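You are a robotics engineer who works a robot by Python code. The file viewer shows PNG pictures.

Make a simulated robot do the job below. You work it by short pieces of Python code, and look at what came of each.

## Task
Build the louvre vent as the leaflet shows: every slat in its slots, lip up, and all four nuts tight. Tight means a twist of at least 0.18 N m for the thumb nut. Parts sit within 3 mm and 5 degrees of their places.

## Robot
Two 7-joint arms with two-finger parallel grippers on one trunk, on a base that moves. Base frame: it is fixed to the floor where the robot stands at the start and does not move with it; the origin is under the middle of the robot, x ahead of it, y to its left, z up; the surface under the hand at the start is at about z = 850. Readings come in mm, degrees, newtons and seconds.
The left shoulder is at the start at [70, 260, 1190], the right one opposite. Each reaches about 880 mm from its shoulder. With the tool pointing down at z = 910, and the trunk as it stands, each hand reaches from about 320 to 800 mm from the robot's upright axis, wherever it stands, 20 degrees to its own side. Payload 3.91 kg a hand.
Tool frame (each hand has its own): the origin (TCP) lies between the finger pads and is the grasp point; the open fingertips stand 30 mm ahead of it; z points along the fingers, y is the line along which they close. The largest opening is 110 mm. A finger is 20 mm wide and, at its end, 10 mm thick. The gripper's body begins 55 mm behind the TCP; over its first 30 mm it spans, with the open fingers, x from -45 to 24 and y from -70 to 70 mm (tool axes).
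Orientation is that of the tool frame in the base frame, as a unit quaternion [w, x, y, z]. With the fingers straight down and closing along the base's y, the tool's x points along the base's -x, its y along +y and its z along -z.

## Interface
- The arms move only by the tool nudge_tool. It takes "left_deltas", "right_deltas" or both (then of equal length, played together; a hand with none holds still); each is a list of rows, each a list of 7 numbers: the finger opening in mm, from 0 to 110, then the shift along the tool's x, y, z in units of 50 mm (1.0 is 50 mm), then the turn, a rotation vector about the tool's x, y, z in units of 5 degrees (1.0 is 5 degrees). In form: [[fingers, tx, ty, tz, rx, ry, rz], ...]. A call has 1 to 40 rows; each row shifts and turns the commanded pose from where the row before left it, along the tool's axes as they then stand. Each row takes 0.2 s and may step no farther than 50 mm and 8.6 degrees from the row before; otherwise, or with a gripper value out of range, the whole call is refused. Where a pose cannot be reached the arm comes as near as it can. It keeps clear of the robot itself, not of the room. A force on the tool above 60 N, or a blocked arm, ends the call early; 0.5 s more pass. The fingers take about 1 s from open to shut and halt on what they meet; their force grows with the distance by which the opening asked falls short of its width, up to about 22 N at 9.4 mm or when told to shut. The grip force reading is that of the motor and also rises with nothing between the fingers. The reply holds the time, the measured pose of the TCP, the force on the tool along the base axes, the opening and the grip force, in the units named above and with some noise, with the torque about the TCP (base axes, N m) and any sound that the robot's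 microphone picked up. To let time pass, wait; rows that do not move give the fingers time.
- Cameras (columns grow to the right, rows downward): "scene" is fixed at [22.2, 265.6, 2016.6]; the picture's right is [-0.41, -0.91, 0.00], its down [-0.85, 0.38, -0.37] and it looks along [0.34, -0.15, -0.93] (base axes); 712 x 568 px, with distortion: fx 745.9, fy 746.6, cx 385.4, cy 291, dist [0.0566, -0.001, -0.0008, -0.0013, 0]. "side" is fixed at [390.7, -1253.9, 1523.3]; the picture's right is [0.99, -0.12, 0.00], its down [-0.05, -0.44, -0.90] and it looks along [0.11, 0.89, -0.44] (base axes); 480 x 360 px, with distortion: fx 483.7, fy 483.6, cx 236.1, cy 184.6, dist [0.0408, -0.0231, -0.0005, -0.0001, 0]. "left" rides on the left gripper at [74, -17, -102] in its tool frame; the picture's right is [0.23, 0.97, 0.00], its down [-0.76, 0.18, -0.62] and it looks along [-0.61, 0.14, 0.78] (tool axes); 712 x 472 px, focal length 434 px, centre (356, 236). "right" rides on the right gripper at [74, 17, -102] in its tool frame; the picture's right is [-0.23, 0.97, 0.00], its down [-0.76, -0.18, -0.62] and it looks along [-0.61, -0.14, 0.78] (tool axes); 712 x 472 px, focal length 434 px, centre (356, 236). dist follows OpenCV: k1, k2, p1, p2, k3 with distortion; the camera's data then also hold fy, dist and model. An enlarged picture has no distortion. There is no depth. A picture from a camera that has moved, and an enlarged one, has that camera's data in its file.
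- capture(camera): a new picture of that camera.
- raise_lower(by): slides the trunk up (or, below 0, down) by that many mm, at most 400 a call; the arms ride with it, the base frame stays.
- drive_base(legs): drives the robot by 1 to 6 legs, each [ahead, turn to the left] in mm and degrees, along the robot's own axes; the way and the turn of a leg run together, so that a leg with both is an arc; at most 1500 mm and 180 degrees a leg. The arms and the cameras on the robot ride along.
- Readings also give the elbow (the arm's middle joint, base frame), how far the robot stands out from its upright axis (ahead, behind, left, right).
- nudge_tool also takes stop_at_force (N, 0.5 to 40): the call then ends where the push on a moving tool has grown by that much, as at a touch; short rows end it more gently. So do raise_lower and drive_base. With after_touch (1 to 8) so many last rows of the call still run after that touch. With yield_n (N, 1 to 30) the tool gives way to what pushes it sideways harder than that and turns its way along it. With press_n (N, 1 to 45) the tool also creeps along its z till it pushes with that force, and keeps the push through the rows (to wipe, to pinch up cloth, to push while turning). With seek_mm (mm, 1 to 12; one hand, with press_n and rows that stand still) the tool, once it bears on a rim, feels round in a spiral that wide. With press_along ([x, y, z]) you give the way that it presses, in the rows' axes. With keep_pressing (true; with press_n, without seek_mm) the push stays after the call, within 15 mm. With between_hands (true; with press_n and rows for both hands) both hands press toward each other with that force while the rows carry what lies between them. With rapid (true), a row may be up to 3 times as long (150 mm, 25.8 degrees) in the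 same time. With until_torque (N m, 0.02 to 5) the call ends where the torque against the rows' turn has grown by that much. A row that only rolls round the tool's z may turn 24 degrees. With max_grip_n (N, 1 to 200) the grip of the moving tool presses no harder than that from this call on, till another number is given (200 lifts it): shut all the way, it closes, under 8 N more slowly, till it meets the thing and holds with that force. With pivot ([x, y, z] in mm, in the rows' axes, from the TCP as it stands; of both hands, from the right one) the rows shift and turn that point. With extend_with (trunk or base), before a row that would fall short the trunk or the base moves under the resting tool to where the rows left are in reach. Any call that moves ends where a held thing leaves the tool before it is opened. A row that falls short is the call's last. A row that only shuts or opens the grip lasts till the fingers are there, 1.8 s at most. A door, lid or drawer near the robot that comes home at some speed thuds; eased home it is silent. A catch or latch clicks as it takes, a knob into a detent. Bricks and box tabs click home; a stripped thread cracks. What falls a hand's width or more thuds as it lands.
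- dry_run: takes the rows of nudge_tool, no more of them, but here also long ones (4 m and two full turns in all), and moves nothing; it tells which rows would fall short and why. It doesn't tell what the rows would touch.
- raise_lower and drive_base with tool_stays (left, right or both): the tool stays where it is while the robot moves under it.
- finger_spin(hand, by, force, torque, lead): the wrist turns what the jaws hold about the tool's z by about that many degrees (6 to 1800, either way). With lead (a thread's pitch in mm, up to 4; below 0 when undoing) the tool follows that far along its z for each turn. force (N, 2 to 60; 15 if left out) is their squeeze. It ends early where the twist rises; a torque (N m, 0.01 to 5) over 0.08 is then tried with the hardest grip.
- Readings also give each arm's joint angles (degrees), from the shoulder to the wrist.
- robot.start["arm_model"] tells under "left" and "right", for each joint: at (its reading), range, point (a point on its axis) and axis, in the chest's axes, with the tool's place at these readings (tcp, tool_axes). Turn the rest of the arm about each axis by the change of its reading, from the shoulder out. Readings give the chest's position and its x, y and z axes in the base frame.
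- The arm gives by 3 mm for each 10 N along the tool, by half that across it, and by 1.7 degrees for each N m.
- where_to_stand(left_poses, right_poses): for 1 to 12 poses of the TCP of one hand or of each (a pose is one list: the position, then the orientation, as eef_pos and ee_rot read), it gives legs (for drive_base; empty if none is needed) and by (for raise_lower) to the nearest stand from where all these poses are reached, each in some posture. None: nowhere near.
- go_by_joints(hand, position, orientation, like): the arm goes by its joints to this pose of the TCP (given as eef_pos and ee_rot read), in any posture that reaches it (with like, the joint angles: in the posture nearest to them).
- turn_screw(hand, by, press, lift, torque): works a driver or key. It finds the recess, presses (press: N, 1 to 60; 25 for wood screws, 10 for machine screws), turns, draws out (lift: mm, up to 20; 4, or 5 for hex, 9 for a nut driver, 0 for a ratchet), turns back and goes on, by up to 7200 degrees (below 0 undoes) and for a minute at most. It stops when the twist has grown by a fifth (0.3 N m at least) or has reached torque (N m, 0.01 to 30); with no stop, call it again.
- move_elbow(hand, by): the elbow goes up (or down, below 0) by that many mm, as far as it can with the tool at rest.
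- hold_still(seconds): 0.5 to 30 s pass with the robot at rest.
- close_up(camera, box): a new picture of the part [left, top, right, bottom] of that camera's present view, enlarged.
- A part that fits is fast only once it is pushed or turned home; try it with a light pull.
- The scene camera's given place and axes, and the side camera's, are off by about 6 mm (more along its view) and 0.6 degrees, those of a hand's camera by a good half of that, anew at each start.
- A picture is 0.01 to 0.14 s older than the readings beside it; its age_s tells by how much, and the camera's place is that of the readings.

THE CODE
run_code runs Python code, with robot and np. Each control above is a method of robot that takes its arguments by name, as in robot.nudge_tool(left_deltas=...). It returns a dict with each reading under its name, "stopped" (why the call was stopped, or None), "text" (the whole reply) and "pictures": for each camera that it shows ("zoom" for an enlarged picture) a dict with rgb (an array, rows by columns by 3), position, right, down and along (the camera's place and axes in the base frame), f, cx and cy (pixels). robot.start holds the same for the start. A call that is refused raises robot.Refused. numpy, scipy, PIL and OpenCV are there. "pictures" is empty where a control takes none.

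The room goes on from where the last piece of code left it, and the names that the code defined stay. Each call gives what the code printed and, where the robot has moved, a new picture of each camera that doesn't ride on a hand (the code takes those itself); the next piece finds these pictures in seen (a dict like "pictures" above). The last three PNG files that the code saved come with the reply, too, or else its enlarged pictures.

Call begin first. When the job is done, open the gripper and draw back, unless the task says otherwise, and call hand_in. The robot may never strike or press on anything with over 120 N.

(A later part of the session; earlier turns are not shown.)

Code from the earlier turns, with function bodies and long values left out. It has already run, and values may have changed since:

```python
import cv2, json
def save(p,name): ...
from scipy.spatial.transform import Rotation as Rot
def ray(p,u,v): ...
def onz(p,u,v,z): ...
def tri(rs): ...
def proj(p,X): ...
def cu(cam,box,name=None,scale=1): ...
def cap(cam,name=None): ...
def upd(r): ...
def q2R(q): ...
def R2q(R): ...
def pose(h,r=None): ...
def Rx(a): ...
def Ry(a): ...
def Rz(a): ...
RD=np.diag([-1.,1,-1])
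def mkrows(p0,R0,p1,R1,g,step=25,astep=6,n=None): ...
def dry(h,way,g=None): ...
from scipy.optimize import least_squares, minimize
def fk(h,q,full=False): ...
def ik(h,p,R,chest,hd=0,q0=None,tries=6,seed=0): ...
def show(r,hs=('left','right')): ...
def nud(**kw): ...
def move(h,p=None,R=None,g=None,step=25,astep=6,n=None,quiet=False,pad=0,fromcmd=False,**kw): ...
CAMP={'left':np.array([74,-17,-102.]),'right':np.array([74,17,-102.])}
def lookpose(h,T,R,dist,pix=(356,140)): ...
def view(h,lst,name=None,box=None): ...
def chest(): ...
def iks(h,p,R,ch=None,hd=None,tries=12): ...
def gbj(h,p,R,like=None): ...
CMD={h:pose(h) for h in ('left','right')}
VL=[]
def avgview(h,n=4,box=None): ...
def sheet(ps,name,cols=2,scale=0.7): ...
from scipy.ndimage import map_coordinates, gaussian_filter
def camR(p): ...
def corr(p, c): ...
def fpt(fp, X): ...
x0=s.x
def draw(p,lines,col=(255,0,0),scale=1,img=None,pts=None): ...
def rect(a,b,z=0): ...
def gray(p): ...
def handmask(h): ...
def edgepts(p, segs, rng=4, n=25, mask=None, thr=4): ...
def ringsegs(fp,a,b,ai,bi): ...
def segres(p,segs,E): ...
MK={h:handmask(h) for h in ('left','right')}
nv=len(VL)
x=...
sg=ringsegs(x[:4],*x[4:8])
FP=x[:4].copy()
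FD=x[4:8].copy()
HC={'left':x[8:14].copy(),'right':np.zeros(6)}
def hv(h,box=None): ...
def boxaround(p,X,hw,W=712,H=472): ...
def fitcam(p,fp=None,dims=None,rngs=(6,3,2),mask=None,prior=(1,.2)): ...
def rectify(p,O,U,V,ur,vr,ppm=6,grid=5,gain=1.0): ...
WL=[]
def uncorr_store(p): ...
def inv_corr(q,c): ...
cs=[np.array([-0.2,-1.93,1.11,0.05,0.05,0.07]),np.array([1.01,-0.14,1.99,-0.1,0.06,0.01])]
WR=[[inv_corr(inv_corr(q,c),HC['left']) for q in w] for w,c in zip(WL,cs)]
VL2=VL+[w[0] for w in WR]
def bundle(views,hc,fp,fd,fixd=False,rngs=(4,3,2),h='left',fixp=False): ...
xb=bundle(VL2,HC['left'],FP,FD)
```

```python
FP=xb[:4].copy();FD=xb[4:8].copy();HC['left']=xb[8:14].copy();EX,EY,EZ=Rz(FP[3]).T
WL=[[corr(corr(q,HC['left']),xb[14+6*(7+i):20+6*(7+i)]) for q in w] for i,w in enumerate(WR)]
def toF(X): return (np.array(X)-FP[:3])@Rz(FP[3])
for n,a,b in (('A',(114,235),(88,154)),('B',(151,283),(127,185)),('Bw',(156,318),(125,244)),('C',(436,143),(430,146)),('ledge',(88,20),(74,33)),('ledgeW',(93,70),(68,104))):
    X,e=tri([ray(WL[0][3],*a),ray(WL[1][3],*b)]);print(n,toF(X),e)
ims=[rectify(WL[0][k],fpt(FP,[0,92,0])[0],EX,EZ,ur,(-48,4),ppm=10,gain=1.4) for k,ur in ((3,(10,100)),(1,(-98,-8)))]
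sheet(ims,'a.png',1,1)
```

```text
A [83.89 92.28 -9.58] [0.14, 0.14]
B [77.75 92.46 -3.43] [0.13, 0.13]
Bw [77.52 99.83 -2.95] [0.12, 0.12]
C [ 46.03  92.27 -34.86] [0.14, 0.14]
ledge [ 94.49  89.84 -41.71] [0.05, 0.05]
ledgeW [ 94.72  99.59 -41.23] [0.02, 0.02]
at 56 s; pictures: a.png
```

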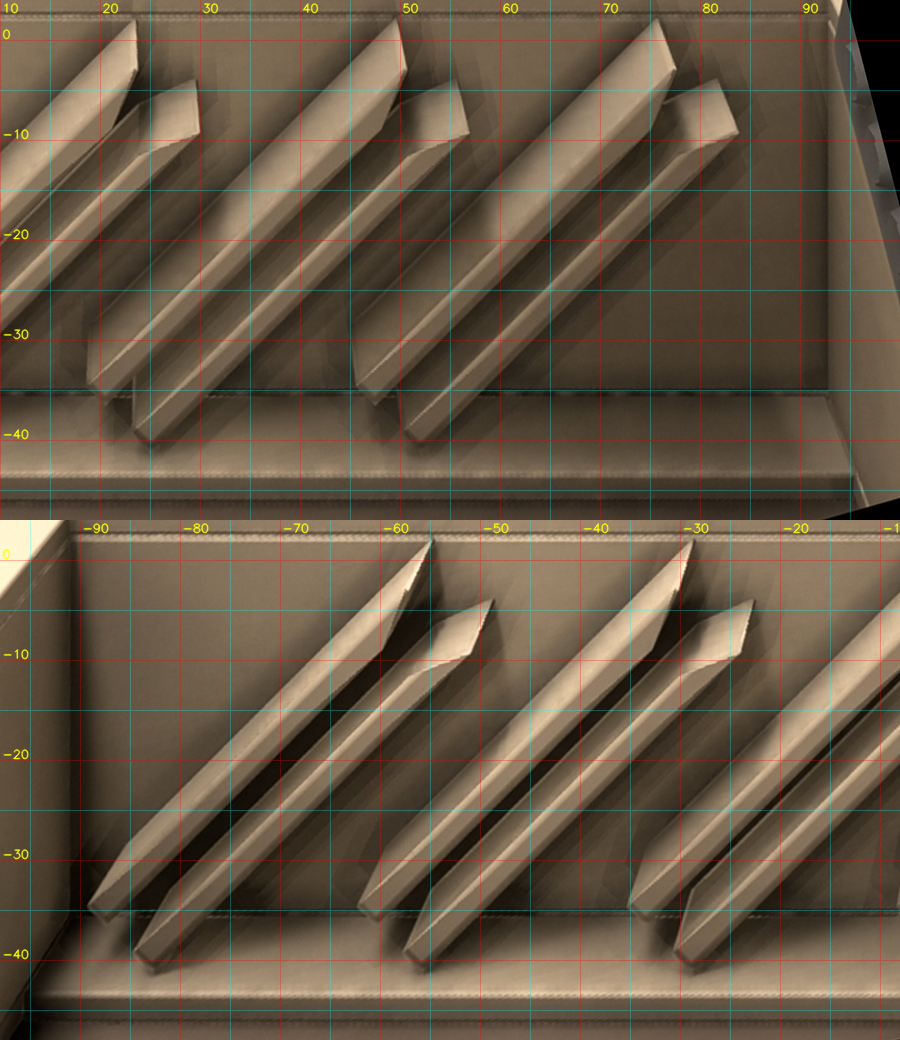

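```python
RK=[]
T=np.array([305,262,885.])
for yw,tl,d in ((-262,-25,260),(-262,12,260)):
    R=Rz(yw)@Ry(tl)@RD; p=lookpose('left',T,R,d,(345,170)); print(p)
    move('left',p,R,step=40,astep=8,pad=2)
    f=hv('left')
    RK.append([f]+[hv('left',boxaround(f,T+EX*xx,75)) for xx in (-50,0,50)])
sheet([RK[0][0],RK[1][0],RK[0][2],RK[1][2]],'a.png',2,1)
```

```text
[325.11 163.12 974.13]
left [325.2 164.9 971.3] rv [ 21.43 -18.69  96.31] F [-0.1, 0.0, 0.3] M [0.01, 0.04, -0.02] w 110.4 0.0 q [  87.   14. -130.   87.  -74.   -4.  -96.]
{'left_mean force': [0.32, 0.32, 0.01], 'right_mean force': [-0.38, 0.5, 0.03], "left joints allow a turn about the tool's z of": [80.0, -270.0]}
   err [ 0.09  1.78 -2.83] [ 0.14 -0.03  0.05]
[ 314.82  236.33 1016.8 ]
left [ 317.2  234.1 1020. ] rv [-10.4    9.1   97.34] F [0.8, -0.5, 0.9] M [0.01, 0.02, 0.03] w 110.4 0.0 q [  89.   52. -119.  102.  -51.    1. -124.]
{'left_mean force': [0.06, -0.06, 0.49], 'right_mean force': [0.2, 0.18, -0.03], "left joints allow a turn about the tool's z of": [50.0, -300.0]}
   err [ 2.38 -2.23  3.2 ] [-0.2  -0.02 -0.25]
at 60 s; pictures: scene, side, a.png
```

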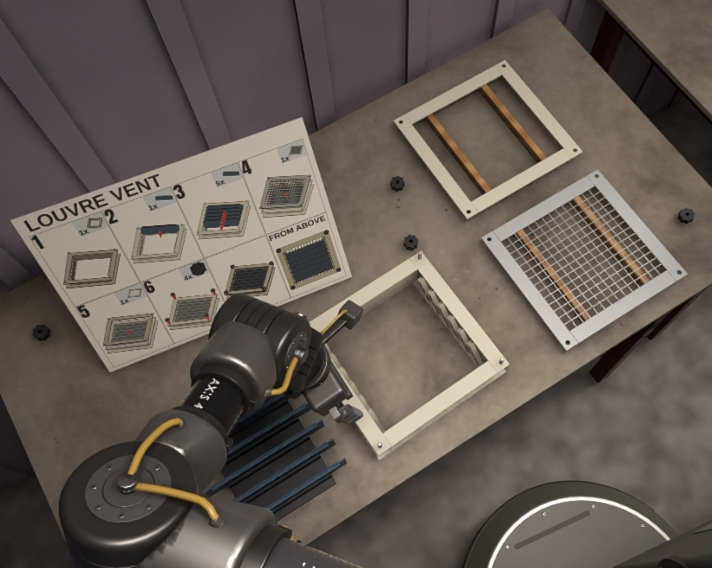

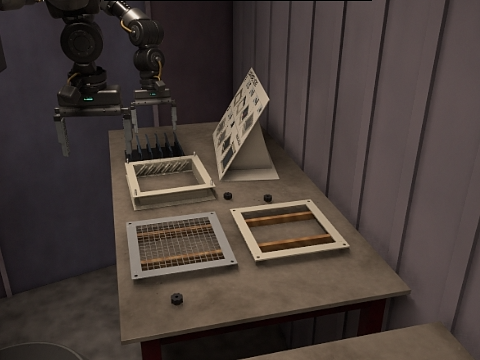

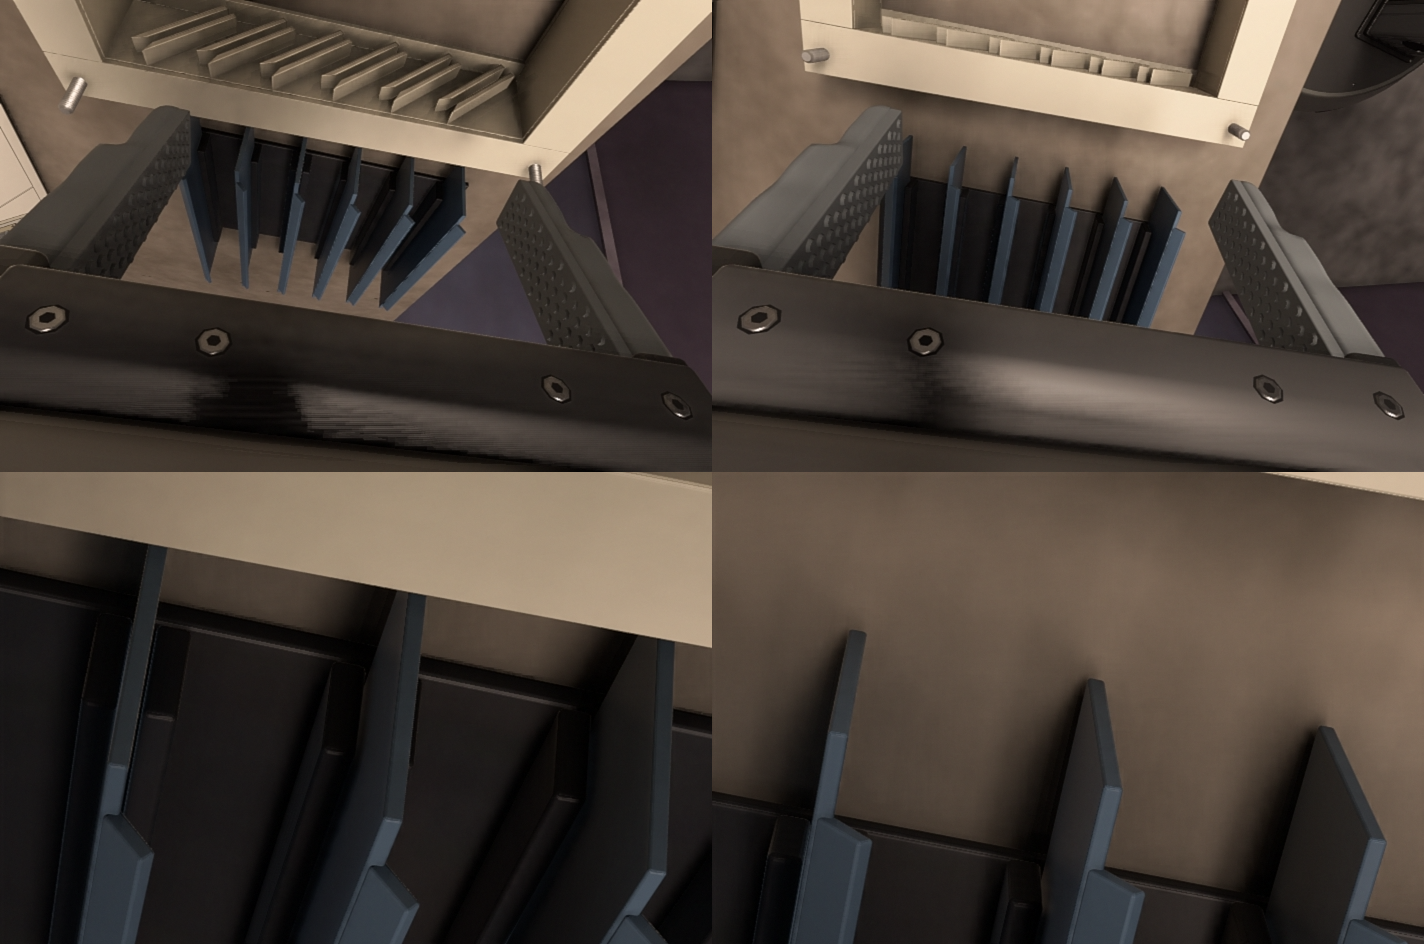

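```python
for n,a,b in (('top2',(117,294),(127,262)),('lipbase2',(107,342),(108,347)),('liptipU2',(143,386),(148,371)),('liptipL2',(154,381),(159,366)),('top3',(394,348),(401,315)),('top4',(659,400),(666,367)),('lipbase3',(370,394),(380,398)),('liptipL3',(418,434),(432,420))):
    X,e=tri([ray(RK[0][2],*a),ray(RK[1][2],*b)]);print(n,X,toF(X),e)
def br(p,g=2.0): return np.clip(p['rgb'].astype(float)*g,0,255).astype(np.uint8)
# overview from the top to see both ends
T=np.array([292,362,890.])
RK2=[]
for yw,tl,d in ((-172,22,330),(-82,15,330)):
    R=Rz(yw)@Ry(tl)@RD; p=lookpose('left',T,R,d,(345,160)); print(p)
    move('left',p,R,step=40,astep=8,pad=2)
    f=hv('left')
    RK2.append([f]+[hv('left',boxaround(f,T+EX*xx+EY*yy,75)) for xx in (-50,50) for yy in (-90,90)])
sheet([br(RK2[0][0],1.3),br(RK2[1][0],1.3),br(RK2[0][1]),br(RK2[0][2])],'a.png',2,1)
```

```text
top2 [331.51 270.64 896.75] [  8.03 163.36   2.82] [0.11, 0.11]
lipbase2 [330.39 281.81 896.82] [  8.84 174.55   2.89] [0.23, 0.23]
liptipU2 [325.14 281.09 902.12] [  3.55 174.74   8.19] [0.3, 0.3]
liptipL2 [324.03 280.29 901.49] [  2.31 174.14   7.56] [0.31, 0.31]
top3 [297.73 266.15 896.63] [-26.02 164.71   2.7 ] [0.35, 0.35]
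top4 [263.89 261.74 896.5 ] [-60.11 166.16   2.58] [0.4, 0.4]
lipbase3 [296.73 277.22 897.03] [-25.11 175.79   3.1 ] [0.08, 0.08]
liptipL3 [290.33 276.11 901.65] [-31.6  175.79   7.72] [0.27, 0.27]
[ 295.85  373.59 1094.56]
left [ 295.2  375.1 1093.6] rv [  32.43    2.41 -168.87] F [0.1, -0.5, 0.7] M [-0.01, -0.03, 0.04] w 110.4 0.0 q [  92.   76. -110.  116.  -58.  -23.  -46.]
{'left_mean force': [-0.2, 0.3, 0.48], 'right_mean force': [-0.1, 0.2, 0.15], "left joints allow a turn about the tool's z of": [120.0, -210.0]}
   err [-0.65  1.51 -0.96] [0.03 0.26 0.19]
[ 276.95  390.5  1092.38]
left [ 276.3  388.9 1093.5] rv [ 10.65  12.66 -81.47] F [-0.1, -0.2, -0.1] M [-0.02, 0.03, 0.01] w 110.4 0.0 q [ 102.   59. -124.  106.  -78.   -9.   55.]
{'left_mean force': [-0.24, 0.28, -0.06], 'right_mean force': [-0.44, 0.02, -0.03], "left joints allow a turn about the tool's z of": [230.0, -110.0]}
   err [-0.65 -1.6   1.12] [0.14 0.26 0.05]
at 66 s; pictures: scene, side, a.png
```

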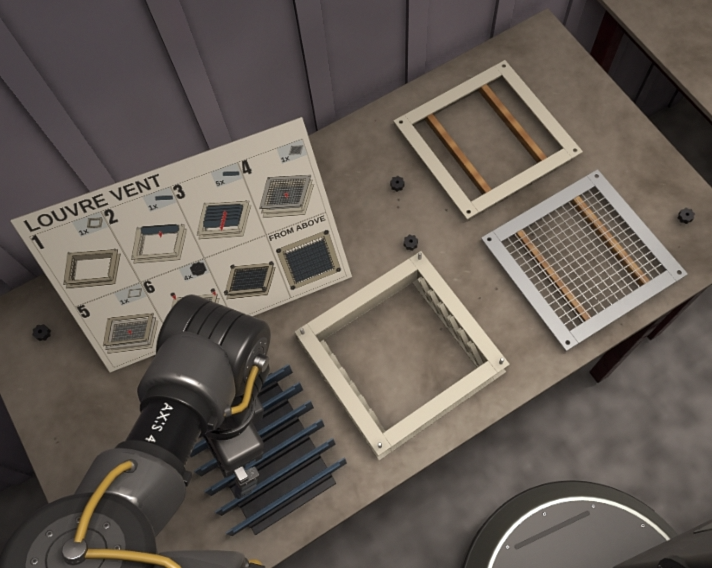

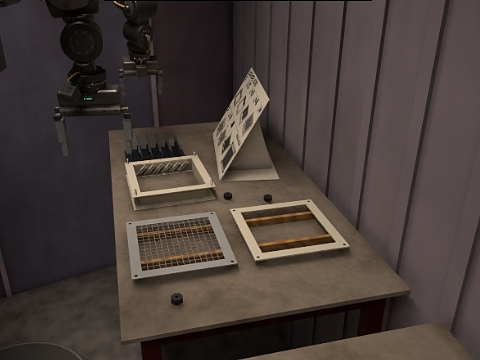

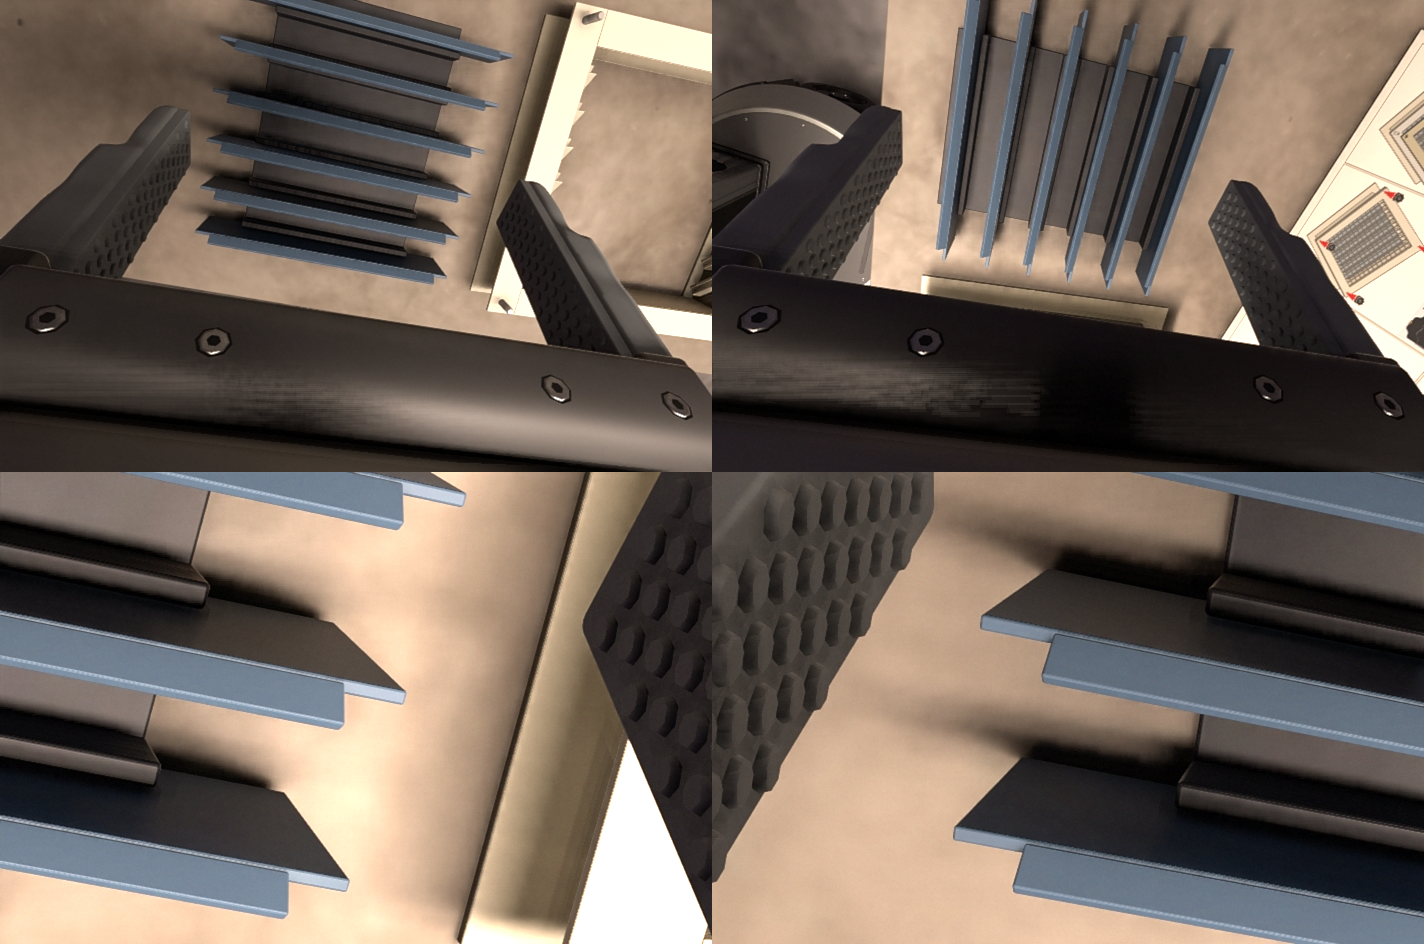

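```python
a=RK2[0][1];b=RK2[0][2]
P5R=onz(a,347,885-472,896.7);P4R=onz(a,404,697-472,896.7);P3R=onz(a,464,499-472,896.7)
P5L=onz(b,955-712,833-472,896.7);P4L=onz(b,982-712,622-472,896.7)
print(P5R,P4R,P3R,P5L,P4L)
for A,B in ((P5R,P5L),(P4R,P4L)):
    d=B-A;print(np.linalg.norm(d),np.degrees(np.arctan2(-d[0],d[1])),(A+B)/2)
ry=7.7
RX,RY,_=Rz(ry).T
C5=(P5R+P5L)/2
ims=[rectify(RK[0][2],C5-RY*88,RX,EZ,(25,110),(-46,10),ppm=12,gain=2.5),rectify(RK[1][2],C5-RY*99,RX,EZ,(25,110),(-46,10),ppm=12,gain=2.5)]
sheet(ims,'a.png',1,1)
ims=[rectify(RK2[0][k],C5,RY,RX,ur,vr,ppm=7,gain=1.5) for k,ur,vr in ((3,(-115,-65),(95,180)),(4,(65,115),(95,180)),(1,(-115,-65),(-12,73)),(2,(65,115),(-12,73)))]
sheet(ims,'b.png',4,1)
```

```text
[229.95 256.19 896.7 ] [263.8  260.57 896.7 ] [297.59 264.95 896.7 ] [204.34 452.27 896.7 ] [238.1  456.68 896.7 ]
197.7422832920372 7.441581144006192 [217.15 354.23 896.7 ]
197.7831058943945 7.467056273735843 [250.95 358.63 896.7 ]
at 66 s; pictures: a.png, b.png
```

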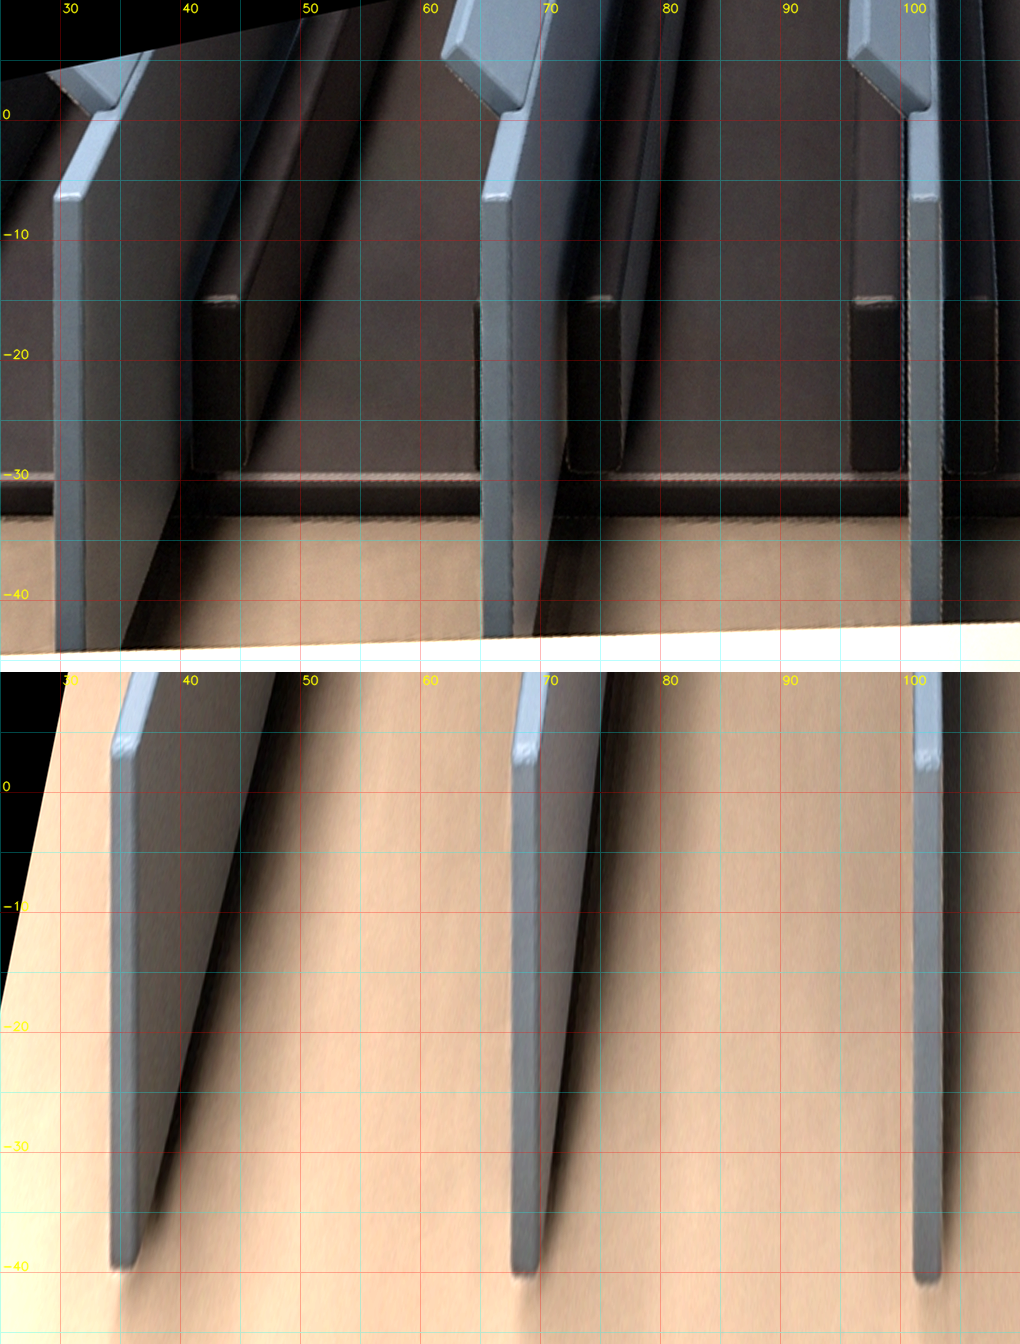

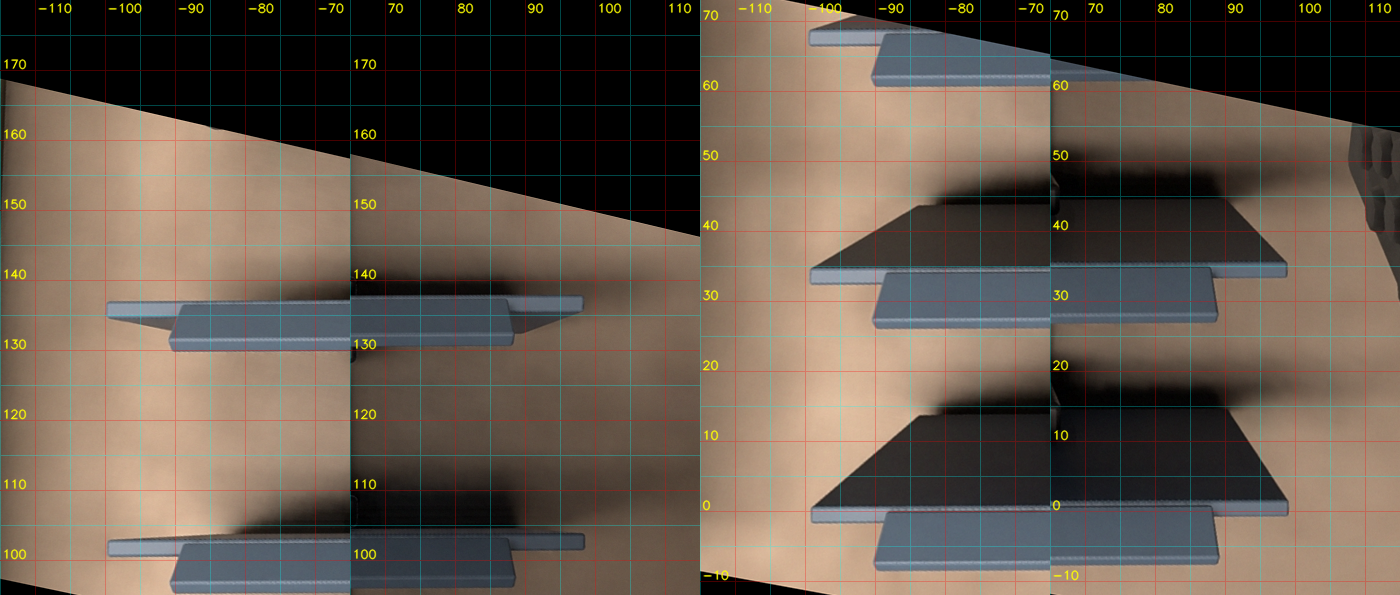

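```python
ry=7.45;RX,RY,_=Rz(ry).T
move('left',[200,450,1080],Rz(-82)@RD,step=40,astep=8,quiet=True)
FC=FP[:3].copy()
VR=[]
for yw,tl,d in ((100,0,420),(100,-20,340),(55,10,400),(140,10,400),(185,15,390),(230,20,390),(100,22,330)):
    R=Rz(yw)@Ry(tl)@RD; p=lookpose('right',FC,R,d,(365,145))
    r=move('right',p,R,step=40,astep=8,pad=3,quiet=True)
    print(pose('right')[0]-p,np.round(r['right_joint angles']))
    VR.append(cap('right'))
xr=bundle(VR,np.zeros(6),FP,FD,True,rngs=(9,6,3,2),h='right')
sg=ringsegs(xr[:4],*xr[4:8])
sheet([draw(corr(corr(VR[k],xr[8:14]),xr[14+6*k:20+6*k]),[s[:2] for s in sg]) for k in range(7)],'a.png',3,.6)
```

```text
[2.14 1.76 0.41] [ 106.  -22. -119.   63.  -64.   29.   77.]
[-0.7  -0.89 -0.49] [  90.   -5. -118.   72.  -45.   16.   72.]
[ 21.47 -42.7  -38.1 ] [  91.  -24. -100.   52.  -81.   10.   93.]
[-55.85 -31.8  -38.6 ] [  91.  -24. -100.   51.  -81.   10.   92.]
[-56.3  -67.03 -32.26] [ 90. -24. -98.  50. -83.   7.  88.]
[-40.03 -75.62 -32.88] [ 89. -24. -95.  51. -84.   4.  84.]
[-12.12 -82.77  26.53] [ 89. -24. -95.  51. -84.   4.  84.]
[351.45 105.81 895.36   9.68 119.1  124.11  95.05 100.06   2.03   2.71
   2.55   0.2    0.02  -0.07] 0.08814473169037029 [177, 163, 148, 149, 147, 143, 144]
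[[ 0.19 -0.62  0.38  0.09  0.03  0.13]
 [ 0.24  0.63 -0.48  0.03  0.04  0.01]
 [-0.33 -0.01 -0.54 -0.06 -0.06  0.02]
 [ 0.22  0.6  -1.03 -0.05 -0.    0.04]
 [ 0.07  0.27  0.59 -0.06 -0.02  0.04]
 [-0.13 -0.37  0.57  0.06  0.01 -0.13]
 [-0.05 -0.2   0.68  0.07  0.01 -0.14]]
at 75 s; pictures: scene, side, a.png
```

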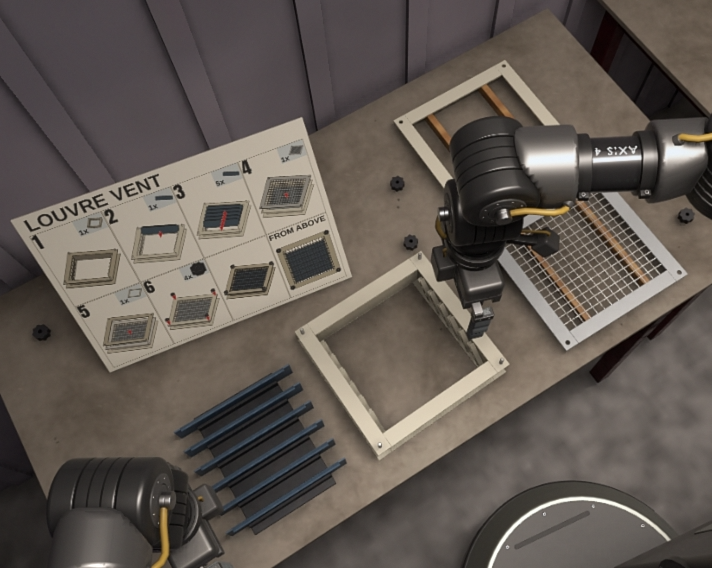

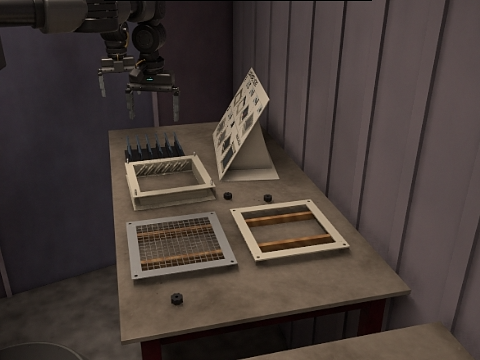

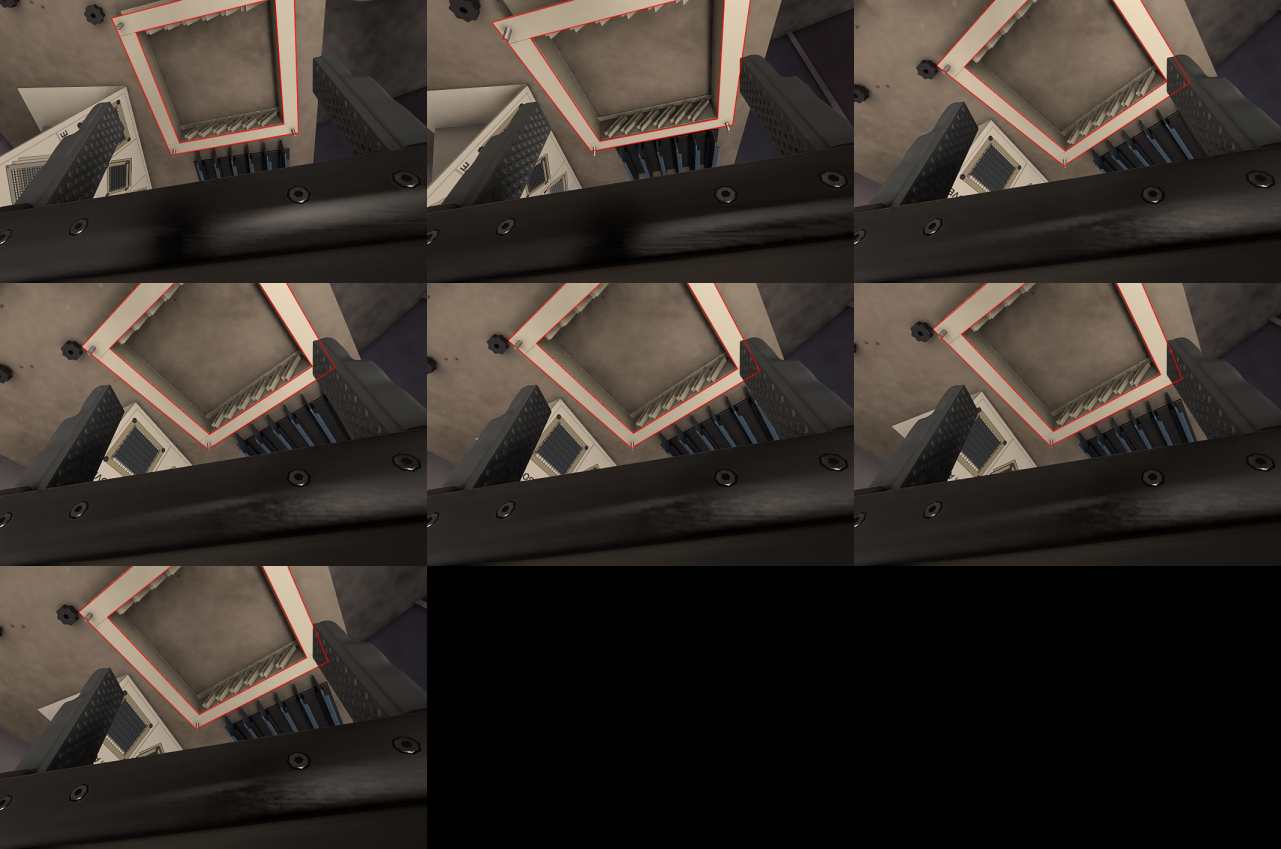

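```python
HC['right']=xr[8:14].copy()
move('right',[300,-200,1100],Rz(100)@RD,step=40,astep=8,quiet=True)
r=move('left',g=12,pad=6)
f=hv('left')
def toolcam(q,h):
    p,R=poseq(q,h)
    t=dict(q);t['position']=R.T@(q['position']-p)
    for k in ('right','down','along'): t[k]=R.T@q[k]
    return t
def nomcam(h):
    s=1 if h=='left' else -1
    M=np.array([[0.2278*s,0.9737,0],[-0.7616,0.1782*s,-0.6231],[-0.6067,0.1419*s,0.7821]]).T
    U,_,Vt=np.linalg.svd(M);return U@Vt
def hpose(h):
    # high-resolution tool pose from the camera's nominal data
    p=cap(h);R=camR(p)@nomcam(h).T;U,_,Vt=np.linalg.svd(R);R=U@Vt
    return pose(h)[0],R,np.array(p['position'])-R@CAMP[h]
print(hpose('left'),pose('left'))
z=hv('left',[270,90,420,190]);save(z,'b.png');save(f,'a.png')
cu('side',[95,20,160,70],'c.png');
```

```text
left [ 199.   449.7 1078.4] rv [  0.12  -0.5  -81.97] F [-0.5, -0.1, -0.2] M [0.0, 0.04, 0.01] w 11.9 0.0 q [ 102.   82. -118.  108.  -73.   -4.   33.]
{'left_mean force': [-0.16, -0.06, -0.16], 'right_mean force': [0.0, -0.27, 0.05], "left joints allow a turn about the tool's z of": [200.0, -140.0]}
   err [-0.3 -0.6 -0.2] [-0.09  0.08 -0.  ]
(array([ 199. ,  449.7, 1078.4]), array([[-0.14,  0.99,  0.01],
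       [ 0.99,  0.14, -0.  ],
       [-0.  ,  0.01, -1.  ]]), array([ 199.99,  450.37, 1079.58])) (array([ 199. ,  449.7, 1078.4]), array([[-0.14,  0.99,  0.01],
       [ 0.99,  0.14, -0.  ],
       [-0.  ,  0.01, -1.  ]]))
at 79 s; pictures: scene, side, b.png, a.png, c.png
```

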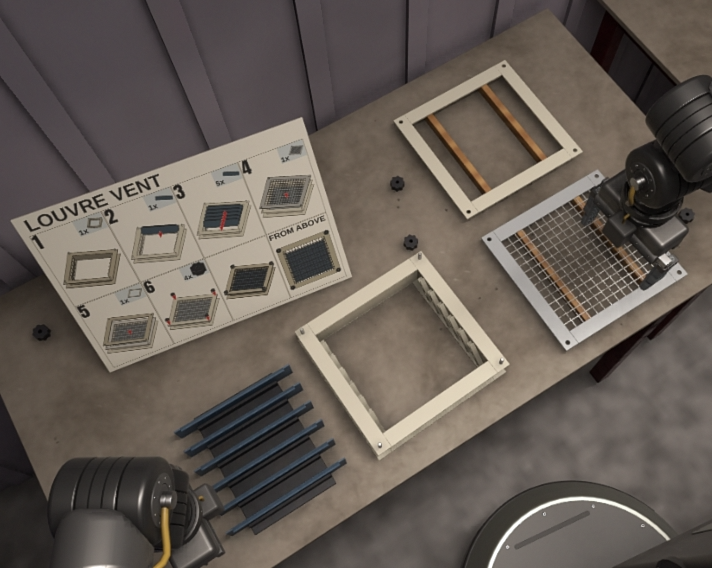

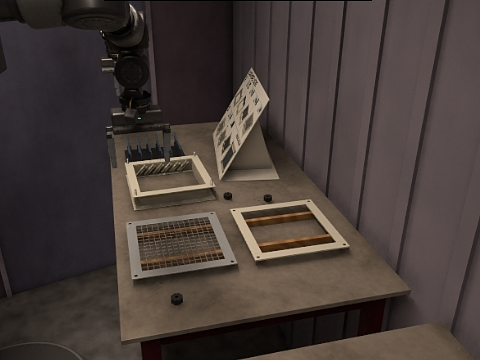

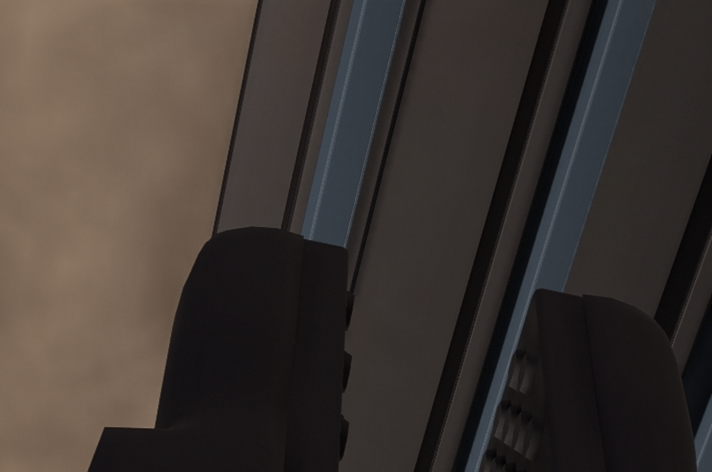

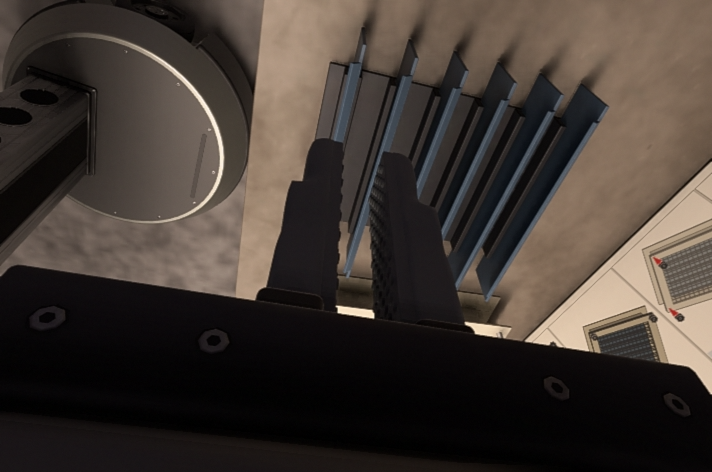

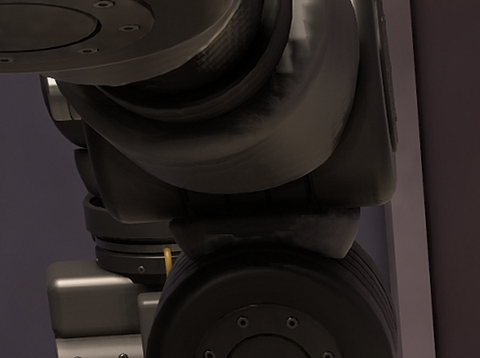

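```python
A=[];B=[]
for i in range(8):
    r=upd(robot.hold_still(seconds=0.5)); a,R,b=hpose('left');A.append(a);B.append(b)
print(np.array(A).mean(0),np.array(A).std(0),np.array(B).mean(0),np.array(B).std(0))
print(np.array(B)-np.array(A))
def toolcam(q,p,R):
    t=dict(q);t['position']=R.T@(q['position']-p)
    for k in ('right','down','along'): t[k]=R.T@q[k]
    return t
z=hv('left',[270,90,420,190]);a,R,b=hpose('left')
tz=toolcam(z,b,R)
for uv in ((347,249),(536,289)):
    o,d=ray(tz,*uv); print(o+d*(10-o[0])/d[0],o+d*(30-o[2])/d[2])
```

```text
[ 199.1  449.7 1078.4] [0. 0. 0.] [ 200.04  450.37 1079.49] [0.05 0.   0.  ]
[[0.89 0.67 1.09]
 [0.99 0.66 1.09]
 [0.99 0.66 1.09]
 [0.89 0.67 1.08]
 [0.89 0.67 1.08]
 [0.99 0.67 1.08]
 [0.89 0.67 1.08]
 [0.99 0.67 1.08]]
[10.   -7.1  29.14] [ 9.58 -7.04 30.  ]
[10.    6.4  29.06] [ 9.54  6.58 30.  ]
at 83 s; pictures: scene, side, 167_zoom.png
```

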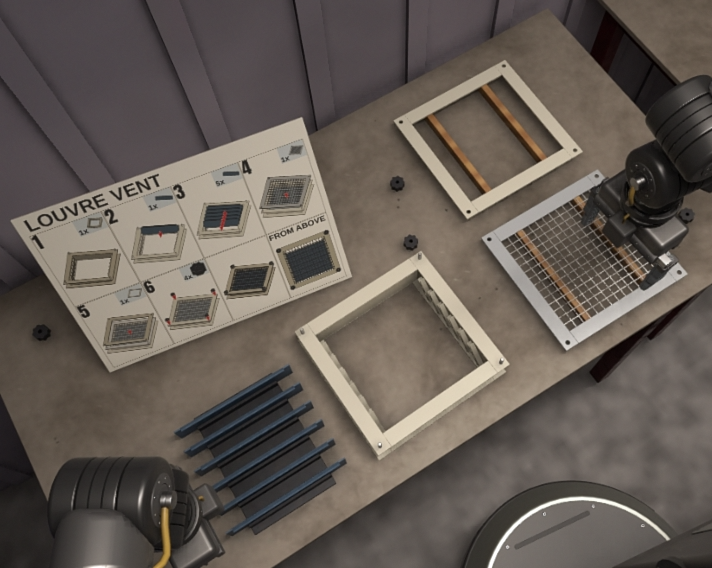

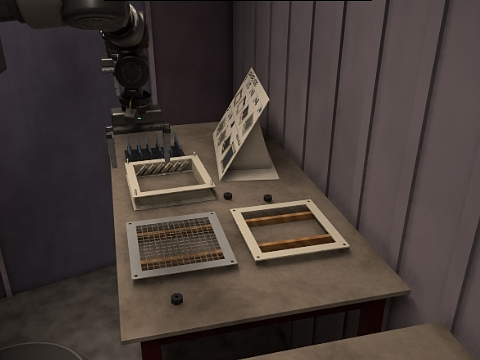

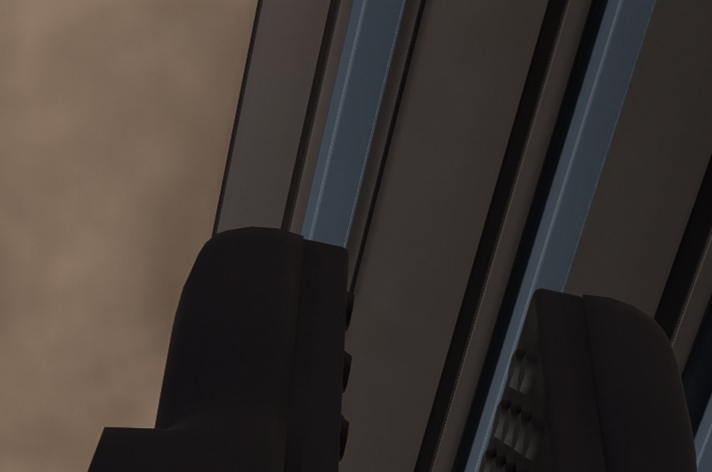

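```python
R=Rz(-80.14)@RD; p=lookpose('left',FC,R,300,(345,170))
move('left',p,R,g=110,step=40,astep=8,pad=3,quiet=True)
def vispose(h,mask=None):
    f=hv(h); c,e,n=fitcam(f,mask=MK[h] if mask is None else mask,prior=(5,1))
    q=inv_corr(corr(f,c),HC[h]); R=camR(q)@nomcam(h).T
    return q['position']-R@CAMP[h],R,e,n
log=[]
rs=np.random.RandomState(0)
for i in range(10):
    pc=CMD['left'][0]+(rs.uniform(-6,6,3) if i<6 else rs.uniform(-1,1,3))
    move('left',pc,R,fromcmd=True,pad=3,quiet=True)
    a,Rh,b=hpose('left'); v,Rv,e,n=vispose('left')
    print(a-pc,b-pc,v-pc,np.degrees(Rot.from_matrix(Rh@R.T).as_rotvec()),np.degrees(Rot.from_matrix(Rv@R.T).as_rotvec()),round(e,2),n)
```

```text
[-1.23  2.1   0.72] [-0.47  1.88  1.78] [-0.09  1.85  0.93] [ 0.18 -0.15 -0.11] [ 0.18 -0.13 -0.07] 0.08 241
[-0.77  0.32  0.87] [-0.77  1.16  0.51] [ 0.02  1.68 -0.01] [ 0.11 -0.13 -0.12] [ 0.21 -0.13 -0.07] 0.08 238
[-0.92  0.72 -0.59] [-0.18  0.87 -0.33] [0.14 1.87 0.26] [ 0.11 -0.19 -0.09] [ 0.2  -0.09 -0.07] 0.08 257
[-0.63  1.82  0.96] [-0.28  1.72  0.57] [0.04 1.98 0.44] [ 0.19 -0.06 -0.06] [ 0.19 -0.11 -0.09] 0.08 265
[0.76 0.71 0.91] [0.69 0.89 1.41] [0.27 1.7  0.66] [ 0.16 -0.17  0.  ] [ 0.16 -0.1  -0.06] 0.11 233
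[-0.39  1.67  0.72] [0.07 3.07 1.02] [0.44 2.38 0.86] [ 0.25 -0.2  -0.1 ] [ 0.2  -0.11 -0.05] 0.08 259
[-0.94  2.03  0.86] [0.11 1.95 0.93] [0.41 1.86 0.63] [ 0.15 -0.08 -0.09] [ 0.19 -0.1  -0.06] 0.08 259
[-0.64  1.01 -0.2 ] [-1.09 -0.17  1.52] [-0.51  0.99  0.74] [ 0.18 -0.06  0.01] [ 0.21 -0.09 -0.05] 0.08 258
[-0.58  1.03  0.31] [-0.47  0.41  0.35] [-0.44  1.28  0.24] [ 0.23 -0.02 -0.04] [ 0.19 -0.11 -0.07] 0.09 260
[-1.47  1.08  0.48] [-1.45  0.39  0.51] [-1.28  1.31  0.45] [ 0.23 -0.01 -0.03] [ 0.2  -0.1  -0.06] 0.09 260
at 94 s; pictures: scene, side
```

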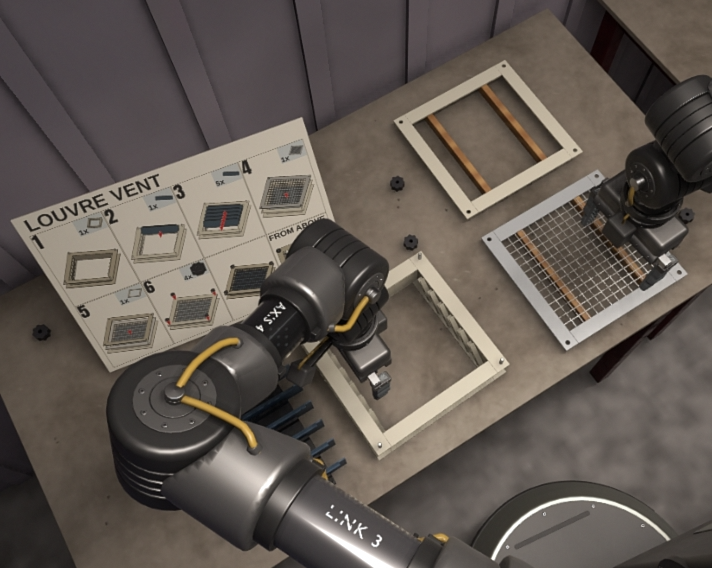

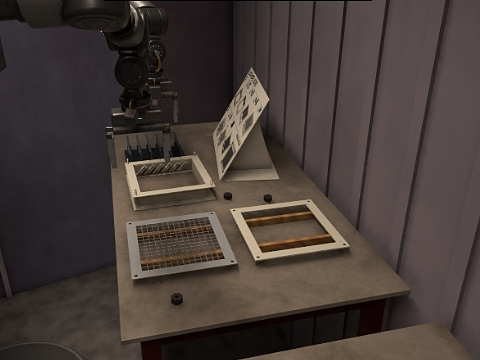

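```python
def fix(h,p,R,n=1,**kw):
    # move using the mean of reading and camera pose as the start
    a,Rh,b=hpose(h); CMD[h]=((a+b)/2,Rh)
    return move(h,p,R,fromcmd=True,**kw)
Rpk=Rz(ry)@Ry(-45)@RD@Rz(90)
UL=(-RX+np.array([0,0,1.]))/np.sqrt(2)
OFFY=-14
def slatB(k): return C5+RX*34.07*k      # k=0 nearest
def pickp(k,a=0.8): return slatB(k)+UL*(30+a)+RY*OFFY
dry('left',[([240,330,1030],Rz(ry)@RD@Rz(90)),(pickp(0,40),Rpk),(pickp(0),Rpk)])
move('left',[240,330,1030],Rz(ry)@RD@Rz(90),g=14,quiet=True)
move('left',pickp(0,45),Rpk,quiet=True,pad=2)
fix('left',pickp(0,20),Rpk,pad=3)
f=hv('left');save(f,'a.png')
def slatlines(B,X,Y,Z,L=99,Wd=42):
    # B top centre of plate; X normal toward convex side; Y along; Z up the plate
    U=(-X+Z)/np.sqrt(2);N=(X+Z)/np.sqrt(2);out=[]
    prof=[B-X*1.25,B-X*1.25-Z*Wd,B+X*1.25-Z*Wd,B+X*1.25,B-X*1.25]
    lip=[B-N*1.25,B-N*1.25+U*8,B+N*1.25+U*8,B+N*1.25]
    for s in (-1,1):
        out.append([q+Y*s*L for q in prof]);out.append([q+Y*s*88 for q in lip])
    for q in prof[:2]: out.append([q-Y*L,q+Y*L])
    for q in lip[1:3]: out.append([q-Y*88,q+Y*88])
    return out
z=hv('left',[220,20,490,200])
L=slatlines(slatB(0),RX,RY,EZ)+slatlines(slatB(1),RX,RY,EZ)
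sheet([draw(dict(f,rgb=br(f,1.5)),L),draw(dict(z,rgb=br(z,1.8)),L)],'a.png',2,1)
```

```text
every row is in reach
left [182.2 337.6 931.3] rv [ 36.68 -32.08 -77.83] F [0.3, 0.3, 0.4] M [-0.03, 0.01, 0.0] w 13.7 0.1 q [  38.   70. -121.  117.   52.  -45.  -19.]
{'left_mean force': [0.06, -0.1, -0.53], 'right_mean force': [0.2, -0.01, 0.11], "left joints allow a turn about the tool's z of": [150.0, -190.0]}
   err [-1.7   1.83 -0.76] [-0.02  0.19  0.18]
at 100 s; pictures: scene, side, a.png
```

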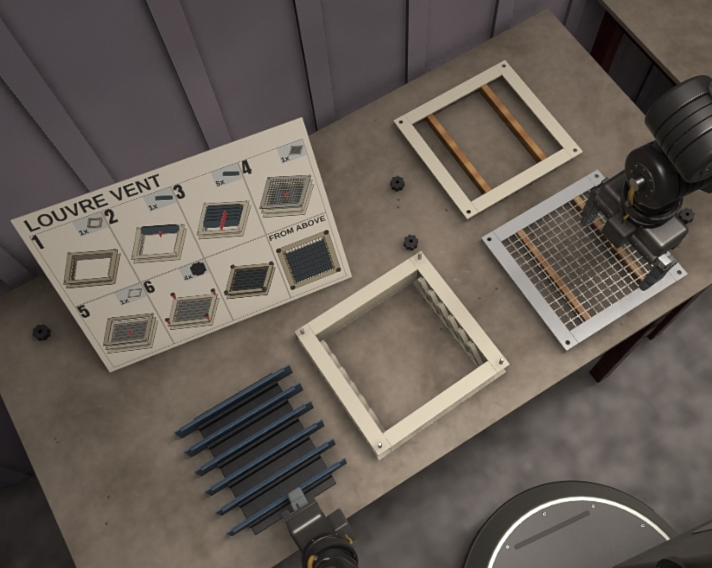

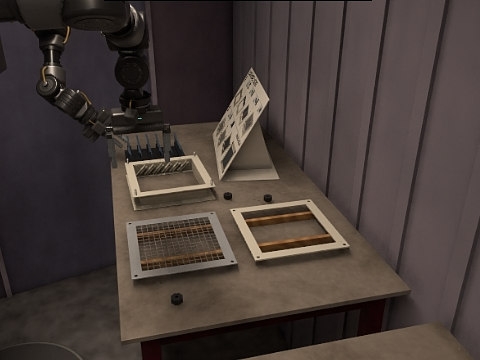

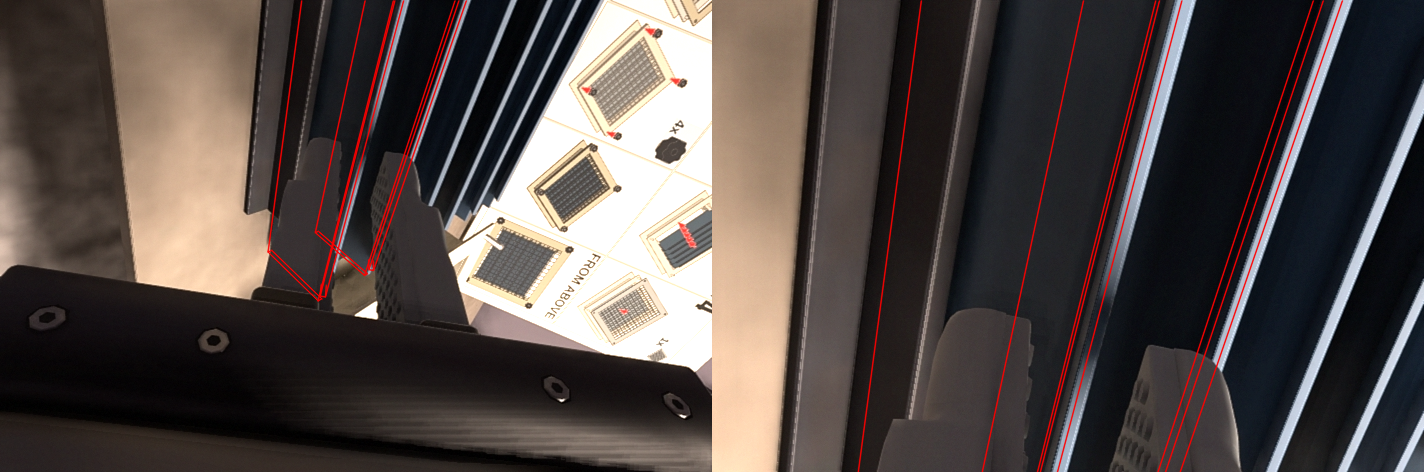

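```python
def bandpts(p,A,B,rng,n=20,wpx=4):
    g=p['rgb'].astype(float)[...,2];g=gaussian_filter(g,0.7);H,W=g.shape
    uv=proj(p,A+(B-A)*np.linspace(0,1,n)[:,None]);d=uv[-1]-uv[0];d/=np.linalg.norm(d);nr=np.array([-d[1],d[0]])
    s=np.arange(-rng,rng+.01,.25);out=[]
    for c in uv:
        if not(rng+3<c[0]<W-rng-3 and 6<c[1]<H-6): continue
        pr=np.mean([map_coordinates(g,[c[1]+s*nr[1]+o*d[1]-.5,c[0]+s*nr[0]+o*d[0]-.5],order=1) for o in (-2,0,2)],0)
        i=np.argmax(pr);lo=np.percentile(pr,20)
        if pr[i]-lo<35: continue
        th=(pr[i]+lo)/2;a=i;b=i
        while a>0 and pr[a]>th:a-=1
        while b<len(s)-1 and pr[b]>th:b+=1
        if a==0 or b==len(s)-1: continue
        sa=s[a]+.25*(th-pr[a])/(pr[a+1]-pr[a]);sb=s[b]-.25*(th-pr[b])/(pr[b-1]-pr[b])
        out.append((*(c+nr*(sa+sb)/2),sb-sa))
    return np.array(out).reshape(-1,3)
def shifted(p,d):
    q=dict(p);q['position']=p['position']+d;return q
def fitlips(p,ks,ylim=(10,70),rng=20):
    sg=[(slatB(k)+UL*8+RY*ylim[0],slatB(k)+UL*8+RY*ylim[1]) for k in ks]
    E=[]
    for i,(A,B) in enumerate(sg):
        b=bandpts(p,A,B,rng);E+=[(i,u,v) for u,v,w in b]; print('k',ks[i],len(b),np.median(b[:,2]) if len(b) else None,end='; ')
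    E=np.array(E)
    def mk(c): return corr(shifted(p,RX*c[0]+EZ*c[1]),np.r_[0,0,0,c[2:5]])
    s=least_squares(lambda c:np.r_[segres(mk(c),sg,E)/0.7,c[:2]/1.5,c[2:]/0.1],np.zeros(5),loss='soft_l1')
    print('\nfit',s.x,np.median(np.abs(s.fun)));return s.x,mk(s.x)
z=hv('left',[330,5,600,145])
c,q=fitlips(z,[0,1,2,3,4,5],rng=16)
sheet([draw(q,[[slatB(k)+UL*8-RY*88,slatB(k)+UL*8+RY*88] for k in range(6)])],'a.png',1,1.5)
a,Rh,b=hpose('left');print(a-pickp(0,20),b-pickp(0,20))
```

```text
k 0 0 None; k 1 0 None; k 2 10 13.020604275450998; k 3 11 11.516908939876675; k 4 11 10.15947685582542; k 5 0 None; 
fit [-2.22 -0.44 -0.02  0.05 -0.01] 0.10675759038891668
[-1.7   1.83 -0.76] [-0.4  1.5 -0.5]
at 100 s; pictures: a.png
```

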